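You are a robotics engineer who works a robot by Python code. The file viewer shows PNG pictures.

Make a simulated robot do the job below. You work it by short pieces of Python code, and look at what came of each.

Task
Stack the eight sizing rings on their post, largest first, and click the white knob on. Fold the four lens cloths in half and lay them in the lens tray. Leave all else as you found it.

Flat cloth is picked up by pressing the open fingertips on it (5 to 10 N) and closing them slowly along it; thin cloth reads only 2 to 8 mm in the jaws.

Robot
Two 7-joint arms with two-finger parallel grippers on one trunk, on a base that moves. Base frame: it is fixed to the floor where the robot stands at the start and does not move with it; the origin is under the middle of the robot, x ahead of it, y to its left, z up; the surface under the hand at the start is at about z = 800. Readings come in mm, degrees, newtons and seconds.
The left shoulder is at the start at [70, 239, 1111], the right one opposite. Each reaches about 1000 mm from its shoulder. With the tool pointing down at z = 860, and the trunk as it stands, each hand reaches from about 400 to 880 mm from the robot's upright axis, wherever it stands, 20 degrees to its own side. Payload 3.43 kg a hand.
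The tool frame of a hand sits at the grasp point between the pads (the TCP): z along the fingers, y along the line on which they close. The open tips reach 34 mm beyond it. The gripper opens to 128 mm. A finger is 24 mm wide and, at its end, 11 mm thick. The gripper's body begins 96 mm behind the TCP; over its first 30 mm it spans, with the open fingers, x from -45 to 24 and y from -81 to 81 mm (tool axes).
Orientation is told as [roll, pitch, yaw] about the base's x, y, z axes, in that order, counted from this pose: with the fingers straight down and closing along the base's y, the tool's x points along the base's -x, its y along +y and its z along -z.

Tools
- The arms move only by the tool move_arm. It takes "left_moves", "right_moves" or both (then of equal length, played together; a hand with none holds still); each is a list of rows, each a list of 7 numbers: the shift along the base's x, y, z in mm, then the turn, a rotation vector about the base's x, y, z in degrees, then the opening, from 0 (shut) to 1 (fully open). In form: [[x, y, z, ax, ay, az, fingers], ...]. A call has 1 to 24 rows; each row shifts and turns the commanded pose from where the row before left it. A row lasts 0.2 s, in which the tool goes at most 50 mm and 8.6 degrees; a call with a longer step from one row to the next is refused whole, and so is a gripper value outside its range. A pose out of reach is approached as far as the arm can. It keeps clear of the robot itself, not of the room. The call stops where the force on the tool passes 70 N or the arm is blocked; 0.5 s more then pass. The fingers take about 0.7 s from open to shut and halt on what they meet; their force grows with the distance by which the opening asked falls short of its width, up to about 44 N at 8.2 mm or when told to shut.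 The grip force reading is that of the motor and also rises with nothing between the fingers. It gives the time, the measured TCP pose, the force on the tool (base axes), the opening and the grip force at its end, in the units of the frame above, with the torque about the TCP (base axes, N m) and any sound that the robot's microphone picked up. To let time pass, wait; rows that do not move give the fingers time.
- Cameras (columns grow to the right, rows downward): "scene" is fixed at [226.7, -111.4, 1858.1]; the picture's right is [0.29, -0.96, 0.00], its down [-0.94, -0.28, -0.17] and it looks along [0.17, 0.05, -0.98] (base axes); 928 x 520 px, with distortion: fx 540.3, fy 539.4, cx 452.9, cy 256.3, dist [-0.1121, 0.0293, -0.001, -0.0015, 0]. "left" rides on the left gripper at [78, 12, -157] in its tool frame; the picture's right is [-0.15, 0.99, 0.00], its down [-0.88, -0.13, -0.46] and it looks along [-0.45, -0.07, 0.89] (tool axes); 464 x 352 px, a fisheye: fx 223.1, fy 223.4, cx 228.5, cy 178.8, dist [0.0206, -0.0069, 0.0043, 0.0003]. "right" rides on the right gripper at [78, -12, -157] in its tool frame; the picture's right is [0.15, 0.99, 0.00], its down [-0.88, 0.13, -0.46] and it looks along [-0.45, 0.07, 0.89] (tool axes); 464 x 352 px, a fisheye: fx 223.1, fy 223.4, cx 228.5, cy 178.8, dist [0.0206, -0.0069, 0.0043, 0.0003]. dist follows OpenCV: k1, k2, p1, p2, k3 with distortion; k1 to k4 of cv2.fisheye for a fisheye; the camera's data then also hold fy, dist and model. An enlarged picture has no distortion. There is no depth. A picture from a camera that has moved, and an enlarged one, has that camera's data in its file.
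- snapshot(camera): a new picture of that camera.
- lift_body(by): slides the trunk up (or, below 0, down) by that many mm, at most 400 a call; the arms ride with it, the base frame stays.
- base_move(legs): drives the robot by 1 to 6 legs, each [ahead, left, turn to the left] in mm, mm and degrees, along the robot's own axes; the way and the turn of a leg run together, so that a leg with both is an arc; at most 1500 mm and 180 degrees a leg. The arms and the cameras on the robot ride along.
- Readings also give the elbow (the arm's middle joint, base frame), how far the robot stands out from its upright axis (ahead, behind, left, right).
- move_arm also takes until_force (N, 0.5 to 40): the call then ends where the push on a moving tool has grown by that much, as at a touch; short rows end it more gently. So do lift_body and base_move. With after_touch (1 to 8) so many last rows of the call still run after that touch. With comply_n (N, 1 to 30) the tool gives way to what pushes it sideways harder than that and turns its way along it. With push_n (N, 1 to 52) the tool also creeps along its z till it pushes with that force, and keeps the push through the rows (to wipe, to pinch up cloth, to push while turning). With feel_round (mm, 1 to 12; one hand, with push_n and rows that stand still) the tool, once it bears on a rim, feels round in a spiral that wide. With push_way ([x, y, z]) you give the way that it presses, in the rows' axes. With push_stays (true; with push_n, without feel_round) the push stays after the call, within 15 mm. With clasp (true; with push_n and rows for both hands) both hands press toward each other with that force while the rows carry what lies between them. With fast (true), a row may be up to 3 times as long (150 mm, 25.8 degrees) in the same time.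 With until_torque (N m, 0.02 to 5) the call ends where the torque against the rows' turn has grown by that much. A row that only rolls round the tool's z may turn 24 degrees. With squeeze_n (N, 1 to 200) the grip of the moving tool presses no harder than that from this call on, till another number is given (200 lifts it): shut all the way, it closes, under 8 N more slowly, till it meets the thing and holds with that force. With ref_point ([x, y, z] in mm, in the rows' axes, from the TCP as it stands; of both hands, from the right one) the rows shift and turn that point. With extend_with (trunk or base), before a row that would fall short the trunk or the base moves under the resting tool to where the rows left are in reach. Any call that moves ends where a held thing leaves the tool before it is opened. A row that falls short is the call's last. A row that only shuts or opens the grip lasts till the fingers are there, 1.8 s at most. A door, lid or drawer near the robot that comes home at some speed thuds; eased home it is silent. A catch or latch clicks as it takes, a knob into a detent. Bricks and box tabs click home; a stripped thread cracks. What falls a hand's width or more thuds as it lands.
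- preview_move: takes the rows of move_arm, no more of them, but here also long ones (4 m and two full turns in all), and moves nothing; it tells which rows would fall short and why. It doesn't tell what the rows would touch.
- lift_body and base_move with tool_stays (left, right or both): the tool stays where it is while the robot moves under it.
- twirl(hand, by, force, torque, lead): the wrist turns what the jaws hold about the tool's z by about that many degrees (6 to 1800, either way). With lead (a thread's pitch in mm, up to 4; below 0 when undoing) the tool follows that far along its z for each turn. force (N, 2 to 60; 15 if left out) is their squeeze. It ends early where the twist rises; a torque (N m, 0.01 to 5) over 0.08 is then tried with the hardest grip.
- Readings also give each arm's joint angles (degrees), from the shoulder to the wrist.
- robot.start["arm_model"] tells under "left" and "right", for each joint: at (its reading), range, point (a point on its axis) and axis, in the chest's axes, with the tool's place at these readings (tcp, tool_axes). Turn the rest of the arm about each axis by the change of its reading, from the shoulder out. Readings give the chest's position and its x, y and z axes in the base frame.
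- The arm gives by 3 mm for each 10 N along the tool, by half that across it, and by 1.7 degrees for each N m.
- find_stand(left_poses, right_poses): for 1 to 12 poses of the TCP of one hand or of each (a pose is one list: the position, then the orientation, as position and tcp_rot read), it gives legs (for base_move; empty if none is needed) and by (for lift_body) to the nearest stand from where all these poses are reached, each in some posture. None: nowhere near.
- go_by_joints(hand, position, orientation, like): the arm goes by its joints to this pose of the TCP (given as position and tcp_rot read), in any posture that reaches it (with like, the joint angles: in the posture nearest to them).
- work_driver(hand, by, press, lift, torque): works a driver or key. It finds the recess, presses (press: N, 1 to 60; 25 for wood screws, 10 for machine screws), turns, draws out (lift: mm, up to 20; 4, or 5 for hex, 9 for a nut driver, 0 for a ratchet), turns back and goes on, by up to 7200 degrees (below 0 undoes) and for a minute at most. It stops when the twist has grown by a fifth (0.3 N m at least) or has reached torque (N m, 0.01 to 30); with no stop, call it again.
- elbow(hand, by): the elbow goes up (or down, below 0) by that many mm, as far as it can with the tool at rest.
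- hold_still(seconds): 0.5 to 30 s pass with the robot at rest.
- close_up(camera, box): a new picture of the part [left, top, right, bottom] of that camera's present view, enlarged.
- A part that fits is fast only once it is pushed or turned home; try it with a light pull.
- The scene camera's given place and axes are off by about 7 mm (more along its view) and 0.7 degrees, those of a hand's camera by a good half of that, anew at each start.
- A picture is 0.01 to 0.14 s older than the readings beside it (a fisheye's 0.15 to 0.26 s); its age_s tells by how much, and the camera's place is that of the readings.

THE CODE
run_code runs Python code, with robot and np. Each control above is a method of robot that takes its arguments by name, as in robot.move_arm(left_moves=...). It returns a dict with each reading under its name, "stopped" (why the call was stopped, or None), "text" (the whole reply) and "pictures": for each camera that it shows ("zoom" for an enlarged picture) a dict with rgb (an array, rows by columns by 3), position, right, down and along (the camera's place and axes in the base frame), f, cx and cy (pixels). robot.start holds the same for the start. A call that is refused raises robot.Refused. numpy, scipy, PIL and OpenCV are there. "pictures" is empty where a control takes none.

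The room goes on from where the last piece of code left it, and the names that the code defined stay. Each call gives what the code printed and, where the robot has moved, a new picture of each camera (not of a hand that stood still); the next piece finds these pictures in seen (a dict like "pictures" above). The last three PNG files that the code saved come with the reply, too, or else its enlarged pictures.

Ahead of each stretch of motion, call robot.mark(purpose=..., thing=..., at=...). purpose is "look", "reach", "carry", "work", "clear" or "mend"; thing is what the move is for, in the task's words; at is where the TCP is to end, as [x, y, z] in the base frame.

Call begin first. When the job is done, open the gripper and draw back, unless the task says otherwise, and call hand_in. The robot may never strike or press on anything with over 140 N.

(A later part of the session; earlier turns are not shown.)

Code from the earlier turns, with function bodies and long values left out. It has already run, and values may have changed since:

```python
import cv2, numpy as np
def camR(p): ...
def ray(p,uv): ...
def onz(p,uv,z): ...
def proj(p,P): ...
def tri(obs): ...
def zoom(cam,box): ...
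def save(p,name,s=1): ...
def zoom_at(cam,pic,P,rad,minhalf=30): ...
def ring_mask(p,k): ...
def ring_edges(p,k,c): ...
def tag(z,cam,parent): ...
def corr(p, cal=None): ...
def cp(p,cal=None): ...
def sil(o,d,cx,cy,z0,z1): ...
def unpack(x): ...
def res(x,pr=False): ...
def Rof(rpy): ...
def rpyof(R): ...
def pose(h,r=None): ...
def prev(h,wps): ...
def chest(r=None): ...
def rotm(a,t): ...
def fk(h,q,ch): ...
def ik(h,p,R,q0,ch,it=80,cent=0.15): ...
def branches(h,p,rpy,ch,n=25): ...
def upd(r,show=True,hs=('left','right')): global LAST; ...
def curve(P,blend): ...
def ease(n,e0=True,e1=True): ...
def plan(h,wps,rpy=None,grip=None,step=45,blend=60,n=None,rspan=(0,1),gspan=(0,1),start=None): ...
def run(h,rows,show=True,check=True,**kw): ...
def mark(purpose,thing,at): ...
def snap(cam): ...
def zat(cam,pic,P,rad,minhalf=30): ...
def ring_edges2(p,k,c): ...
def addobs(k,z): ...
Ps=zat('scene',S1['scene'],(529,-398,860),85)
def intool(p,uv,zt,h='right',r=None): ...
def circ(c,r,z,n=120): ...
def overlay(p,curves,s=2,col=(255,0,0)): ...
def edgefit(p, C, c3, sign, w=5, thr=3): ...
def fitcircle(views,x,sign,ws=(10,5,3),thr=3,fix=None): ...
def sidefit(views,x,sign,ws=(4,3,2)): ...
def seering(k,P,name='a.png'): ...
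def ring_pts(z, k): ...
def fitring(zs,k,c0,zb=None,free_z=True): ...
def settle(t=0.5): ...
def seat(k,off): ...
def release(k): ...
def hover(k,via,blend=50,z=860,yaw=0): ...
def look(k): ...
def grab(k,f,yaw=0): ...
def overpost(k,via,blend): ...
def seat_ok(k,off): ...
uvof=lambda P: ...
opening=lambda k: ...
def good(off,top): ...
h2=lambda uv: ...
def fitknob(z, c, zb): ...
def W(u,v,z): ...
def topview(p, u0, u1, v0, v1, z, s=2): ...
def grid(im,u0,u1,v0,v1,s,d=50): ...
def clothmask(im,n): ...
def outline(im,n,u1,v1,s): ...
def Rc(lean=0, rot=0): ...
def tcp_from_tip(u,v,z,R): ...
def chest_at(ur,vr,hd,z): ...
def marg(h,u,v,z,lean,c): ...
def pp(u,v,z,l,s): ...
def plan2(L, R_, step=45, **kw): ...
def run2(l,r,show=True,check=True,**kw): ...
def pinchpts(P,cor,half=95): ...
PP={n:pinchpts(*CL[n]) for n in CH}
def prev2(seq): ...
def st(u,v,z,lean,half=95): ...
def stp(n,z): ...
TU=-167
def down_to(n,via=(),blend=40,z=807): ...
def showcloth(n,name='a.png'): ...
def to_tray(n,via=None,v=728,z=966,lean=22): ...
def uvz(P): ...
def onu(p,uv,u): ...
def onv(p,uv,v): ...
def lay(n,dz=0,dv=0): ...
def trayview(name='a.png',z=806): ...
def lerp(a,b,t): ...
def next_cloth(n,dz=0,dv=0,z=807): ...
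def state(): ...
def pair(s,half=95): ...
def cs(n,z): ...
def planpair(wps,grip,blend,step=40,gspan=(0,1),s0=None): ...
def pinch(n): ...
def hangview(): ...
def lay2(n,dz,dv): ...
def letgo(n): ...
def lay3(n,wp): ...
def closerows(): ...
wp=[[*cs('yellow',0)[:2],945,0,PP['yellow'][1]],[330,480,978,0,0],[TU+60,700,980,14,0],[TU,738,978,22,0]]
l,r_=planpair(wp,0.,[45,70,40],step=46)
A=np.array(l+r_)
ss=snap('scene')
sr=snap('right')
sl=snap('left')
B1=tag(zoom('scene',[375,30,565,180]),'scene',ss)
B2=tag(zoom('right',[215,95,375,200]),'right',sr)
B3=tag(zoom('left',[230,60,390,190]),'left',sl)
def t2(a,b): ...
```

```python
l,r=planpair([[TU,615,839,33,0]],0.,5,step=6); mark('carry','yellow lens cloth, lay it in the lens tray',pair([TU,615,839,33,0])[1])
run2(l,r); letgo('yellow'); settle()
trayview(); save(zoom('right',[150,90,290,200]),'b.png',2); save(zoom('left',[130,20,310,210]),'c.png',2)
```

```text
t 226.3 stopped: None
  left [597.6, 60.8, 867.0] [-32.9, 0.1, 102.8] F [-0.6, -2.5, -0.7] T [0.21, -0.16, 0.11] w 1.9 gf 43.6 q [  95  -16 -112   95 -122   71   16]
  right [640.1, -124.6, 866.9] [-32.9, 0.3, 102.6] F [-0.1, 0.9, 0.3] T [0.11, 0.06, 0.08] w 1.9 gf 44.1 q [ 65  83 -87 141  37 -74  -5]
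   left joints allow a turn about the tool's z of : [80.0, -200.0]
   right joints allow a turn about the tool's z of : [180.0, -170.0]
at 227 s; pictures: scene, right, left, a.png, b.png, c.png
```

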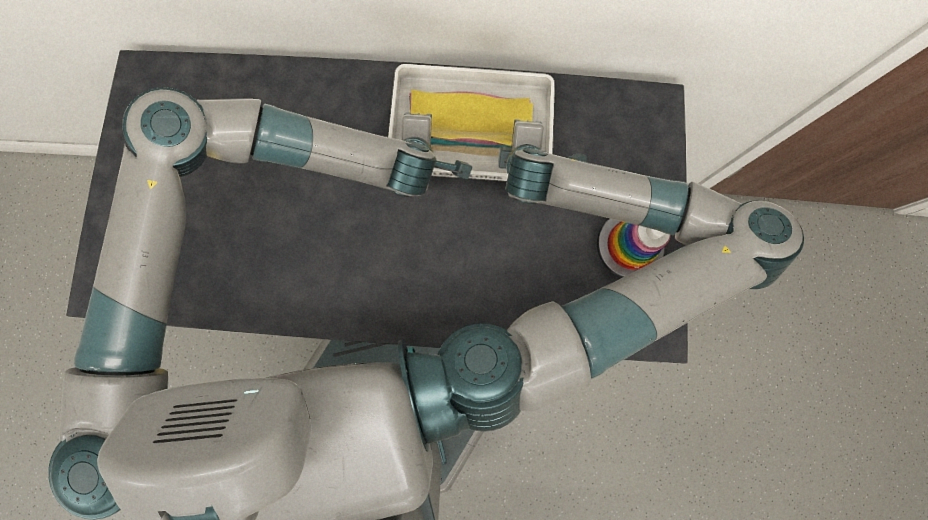

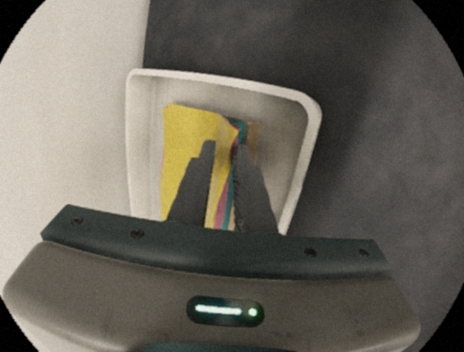

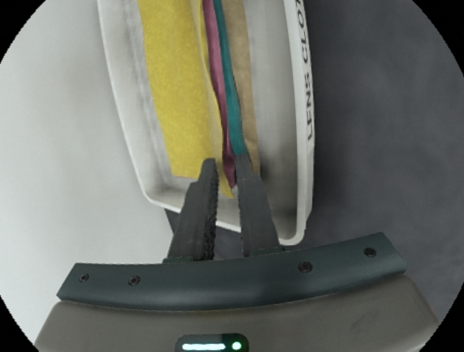

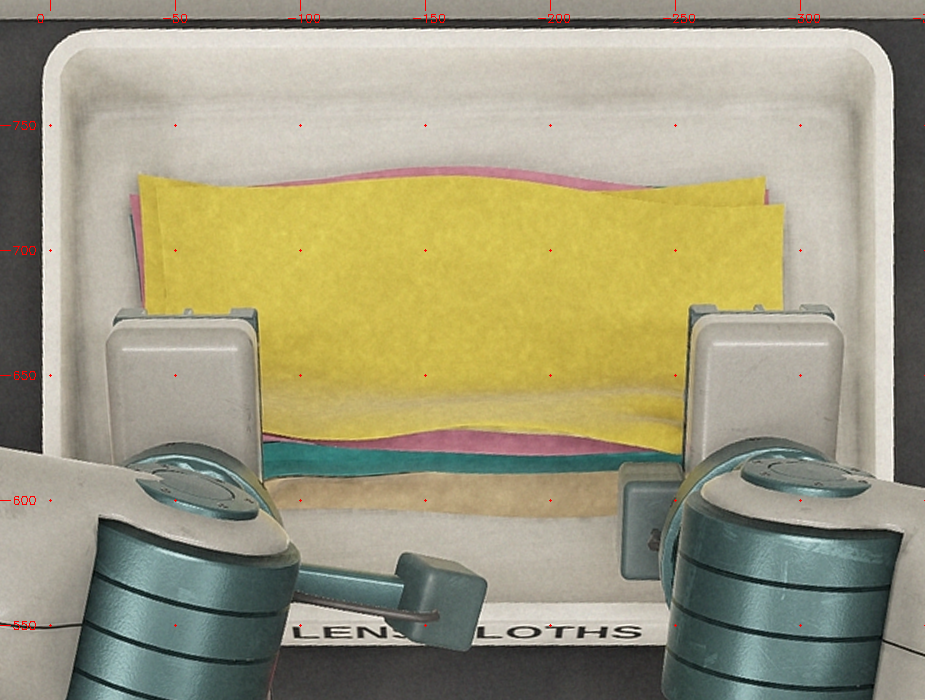

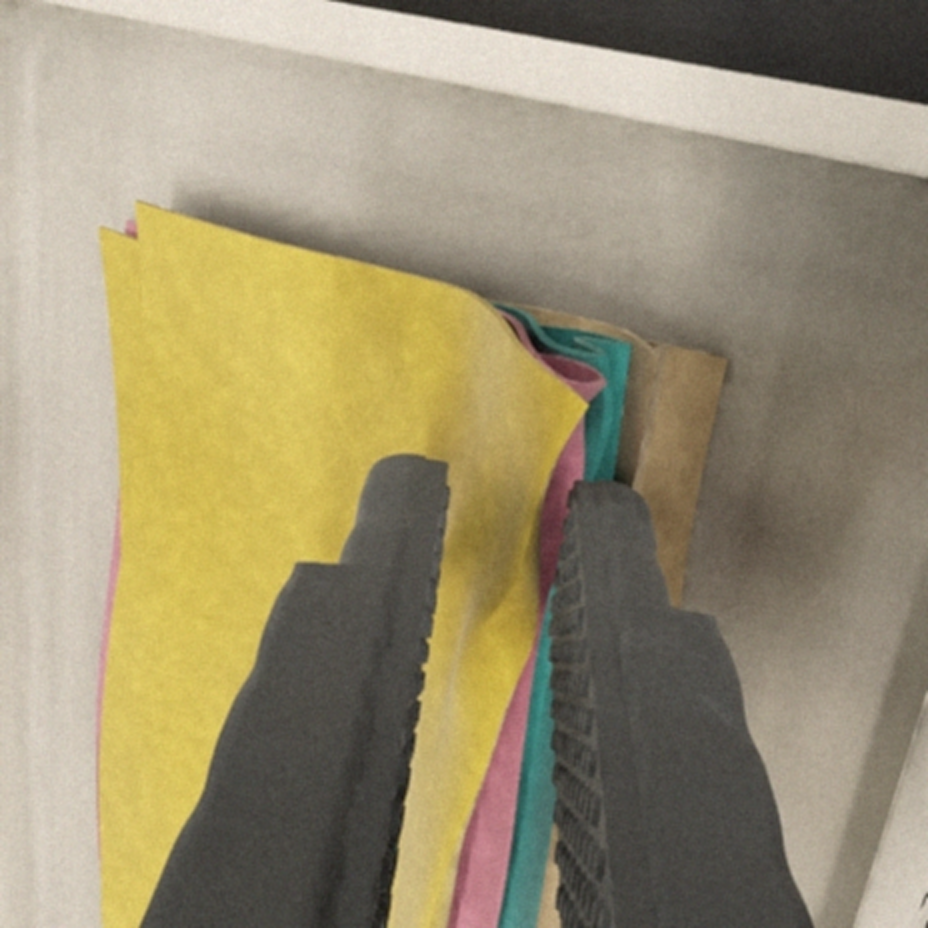

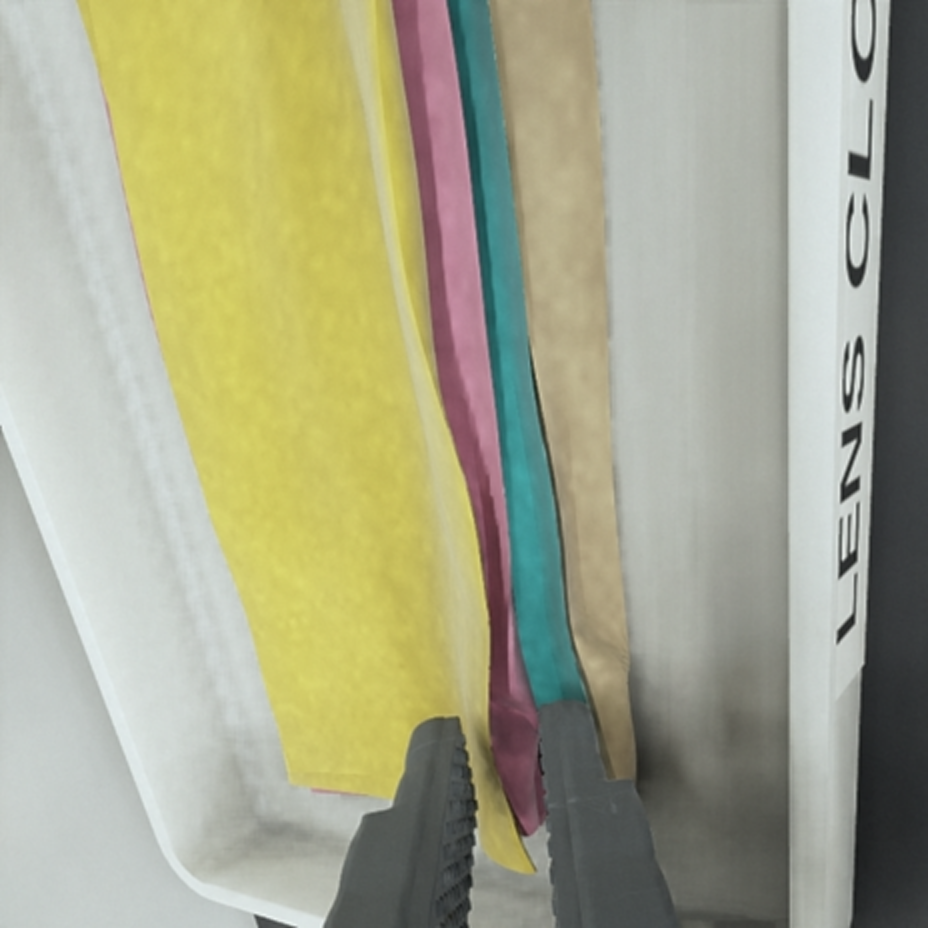

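```python
s=state()
wp=[[TU,s[1]-8,s[2]+26,30,0],[TU+15,614,910,20,0],[TU+110,610,985,6,0],[40,600,1020,0,0]]
l,r=planpair(wp,1.0,[12,25,40],gspan=(0.3,0.9),step=44)
mark('clear','lens cloths in the lens tray',pair(wp[-1])[1])
run2(l,r); settle(2.0)
ss=snap('scene'); sr=snap('right'); sl=snap('left')
C1=zat('right',sr,W(TU,660,815),170); C2=zat('left',sl,W(TU,660,815),170); save(C1,'a.png',2); save(C2,'b.png',2); trayview('c.png')
```

```text
t 229.8 stopped: None
  left [556.0, 263.5, 1053.9] [0.1, 0.4, 102.7] F [0.1, -0.1, 0.7] T [0.03, 0.01, 0.0] w 127.7 gf 0.0 q [105   8 -93  87 -75  89 -30]
  right [597.3, 77.7, 1054.1] [-0.2, 0.2, 102.6] F [0.3, -0.7, 0.0] T [0.14, 0.02, 0.01] w 127.7 gf 0.0 q [  95   47  -78  116  100 -102   -3]
   left joints allow a turn about the tool's z of : [140.0, -230.0]
   right joints allow a turn about the tool's z of : [180.0, -170.0]
Traceback (most recent call last):
  File "code83", line 8, in <module>
    C1=zat('right',sr,W(TU,660,815),170); C2=zat('left',sl,W(TU,660,815),170); save(C1,'a.png',2); save(C2,'b.png',2); trayview('c.png')
                                                                                                   ~~~~^^^^^^^^^^^^^^
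  File "code2", line 45, in save
    if s!=1: im=cv2.resize(im,None,fx=s,fy=s,interpolation=cv2.INTER_CUBIC)
                ~~~~~~~~~~^^^^^^^^^^^^^^^^^^^^^^^^^^^^^^^^^^^^^^^^^^^^^^^^^
cv2.error: OpenCV(4.12.0) /io/opencv/modules/imgproc/src/resize.cpp:4208: error: (-215:Assertion failed) !ssize.empty() in function 'resize'
at 232 s; pictures: scene, right, left, a.png
```

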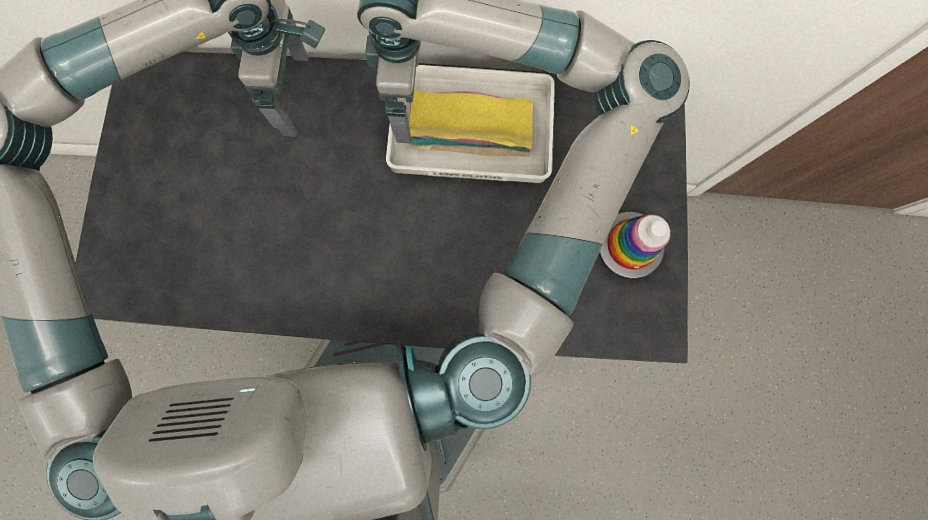

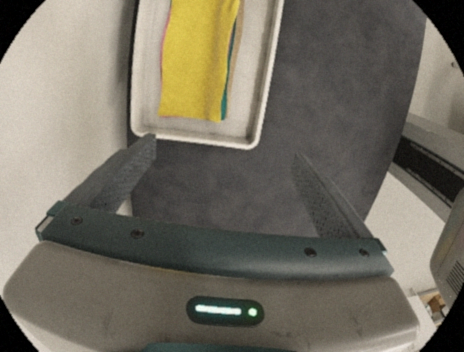

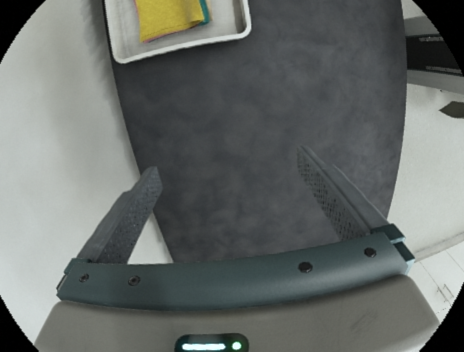

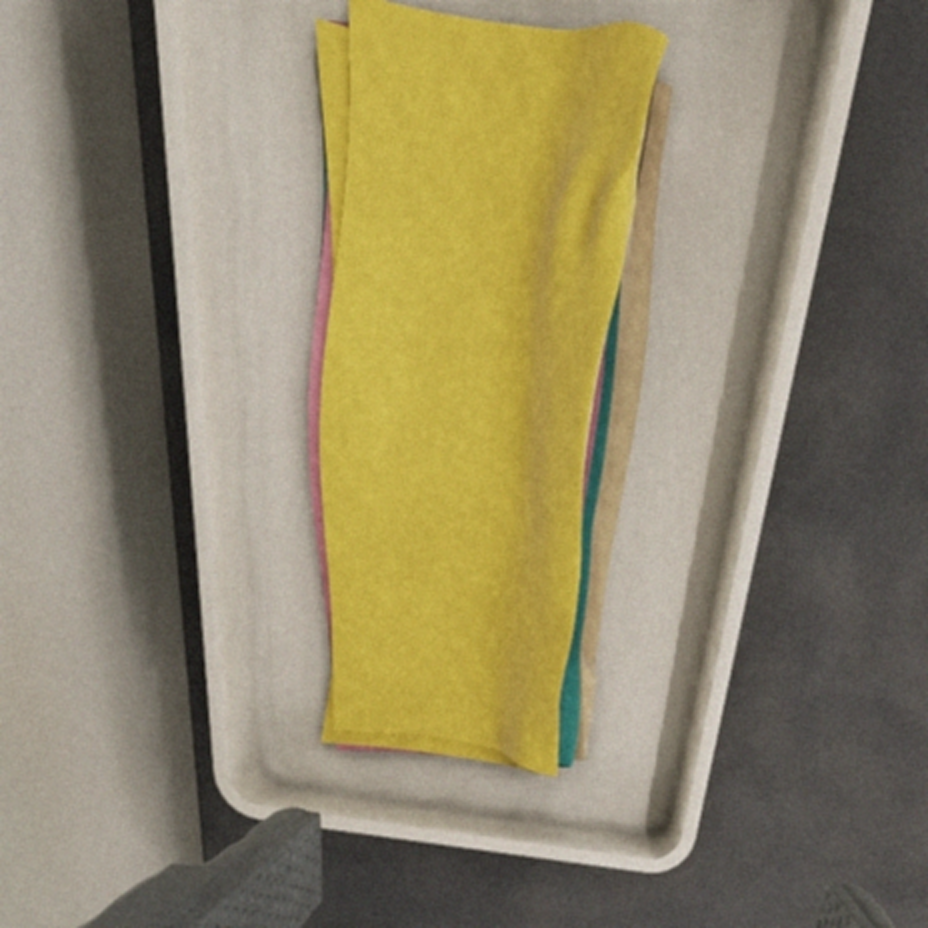

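```python
C2=tag(zoom('left',[120,0,240,70]),'left',sl); C3=tag(zoom('scene',[375,55,565,195]),'scene',ss)
save(C2,'a.png',2); save(C3,'b.png'); Pe=zat('scene',ss,(527,-397,880),85); save(Pe,'c.png')
print('post base now',fitcircle([Pe],[526.9,-396.7,815.25,67.46],-1,thr=6,ws=(8,4,3),fix={2:815.25,3:67.46})[0],'at start',fitcircle([Ps],[526.9,-396.7,815.25,67.46],-1,thr=6,ws=(8,4,3),fix={2:815.25,3:67.46})[0])
```

```text
post base now [ 526.84 -396.69  815.25   67.46] at start [ 526.67 -396.55  815.25   67.46]
at 232 s; pictures: a.png, b.png, c.png
```

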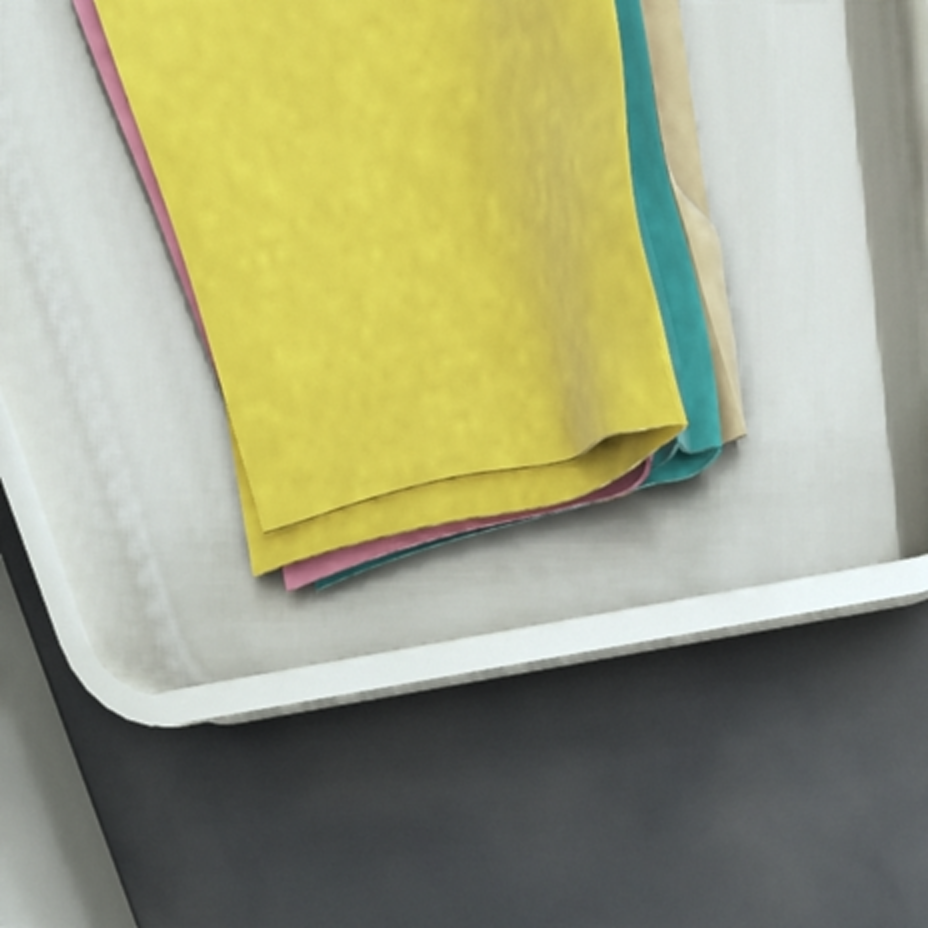

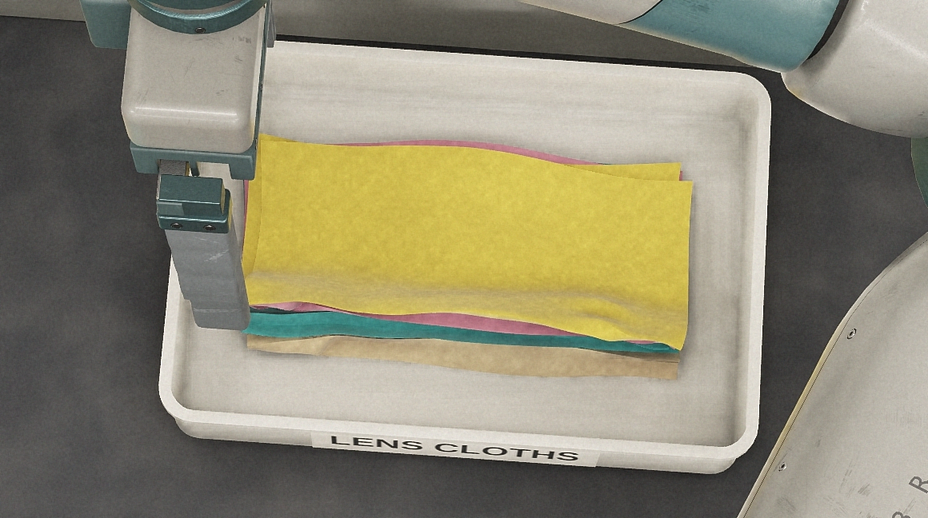

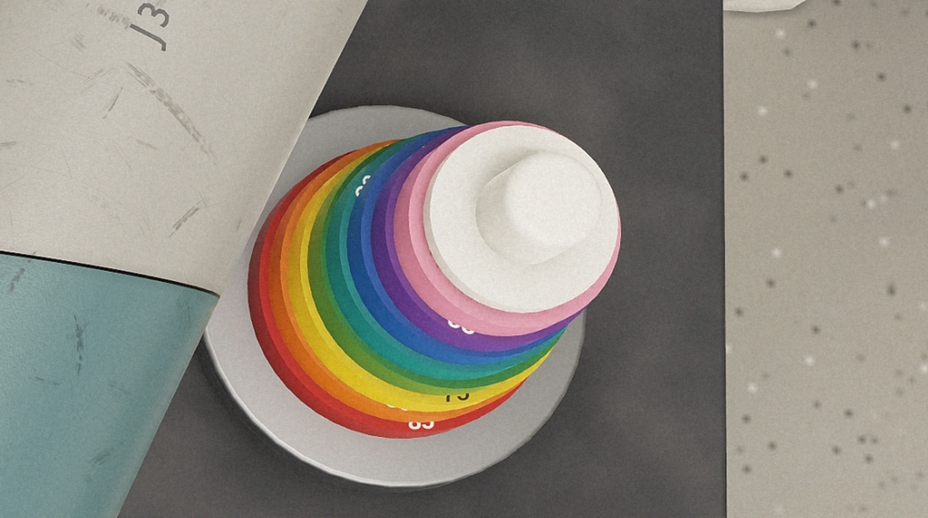

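```python
print('fold right',t2((C1,h2((668,36))),(C3,(683,350))))
print('fold left',t2((C1,h2((556,775))),(C2,h2((686,427)))))
print('lower corner right',t2((C1,h2((316,20))),(C3,(680,163))))
print('lower corner left',t2((C1,h2((323,742))),(C2,h2((255,576)))))
for uvp in [(584,470),(606,340),(578,600)]:
    print('fold',min((t2((C1,h2(uvp)),(C3,(x,np.interp(x,[250,300,370,450,520,580,630,683],[305,302,312,313,320,329,341,350])))) for x in range(255,680,2)),key=lambda r:r[1]))
```

```text
fold right (array([-288.93,  602.84,  836.03]), np.float64(0.1))
fold left (array([-42.91, 610.85, 842.9 ]), np.float64(0.8))
lower corner right (array([-285.17,  725.35,  814.06]), np.float64(0.5))
lower corner left (array([-36.43, 727.44, 816.08]), np.float64(1.3))
fold (array([-164.04,  613.68,  838.55]), np.float64(0.2))
fold (array([-206.  ,  611.17,  840.24]), np.float64(0.0))
fold (array([-117.47,  609.75,  842.16]), np.float64(0.1))
at 232 s; pictures: none, as the robot has not moved
```

Request:
hand_in()

```text
Handed in.
```

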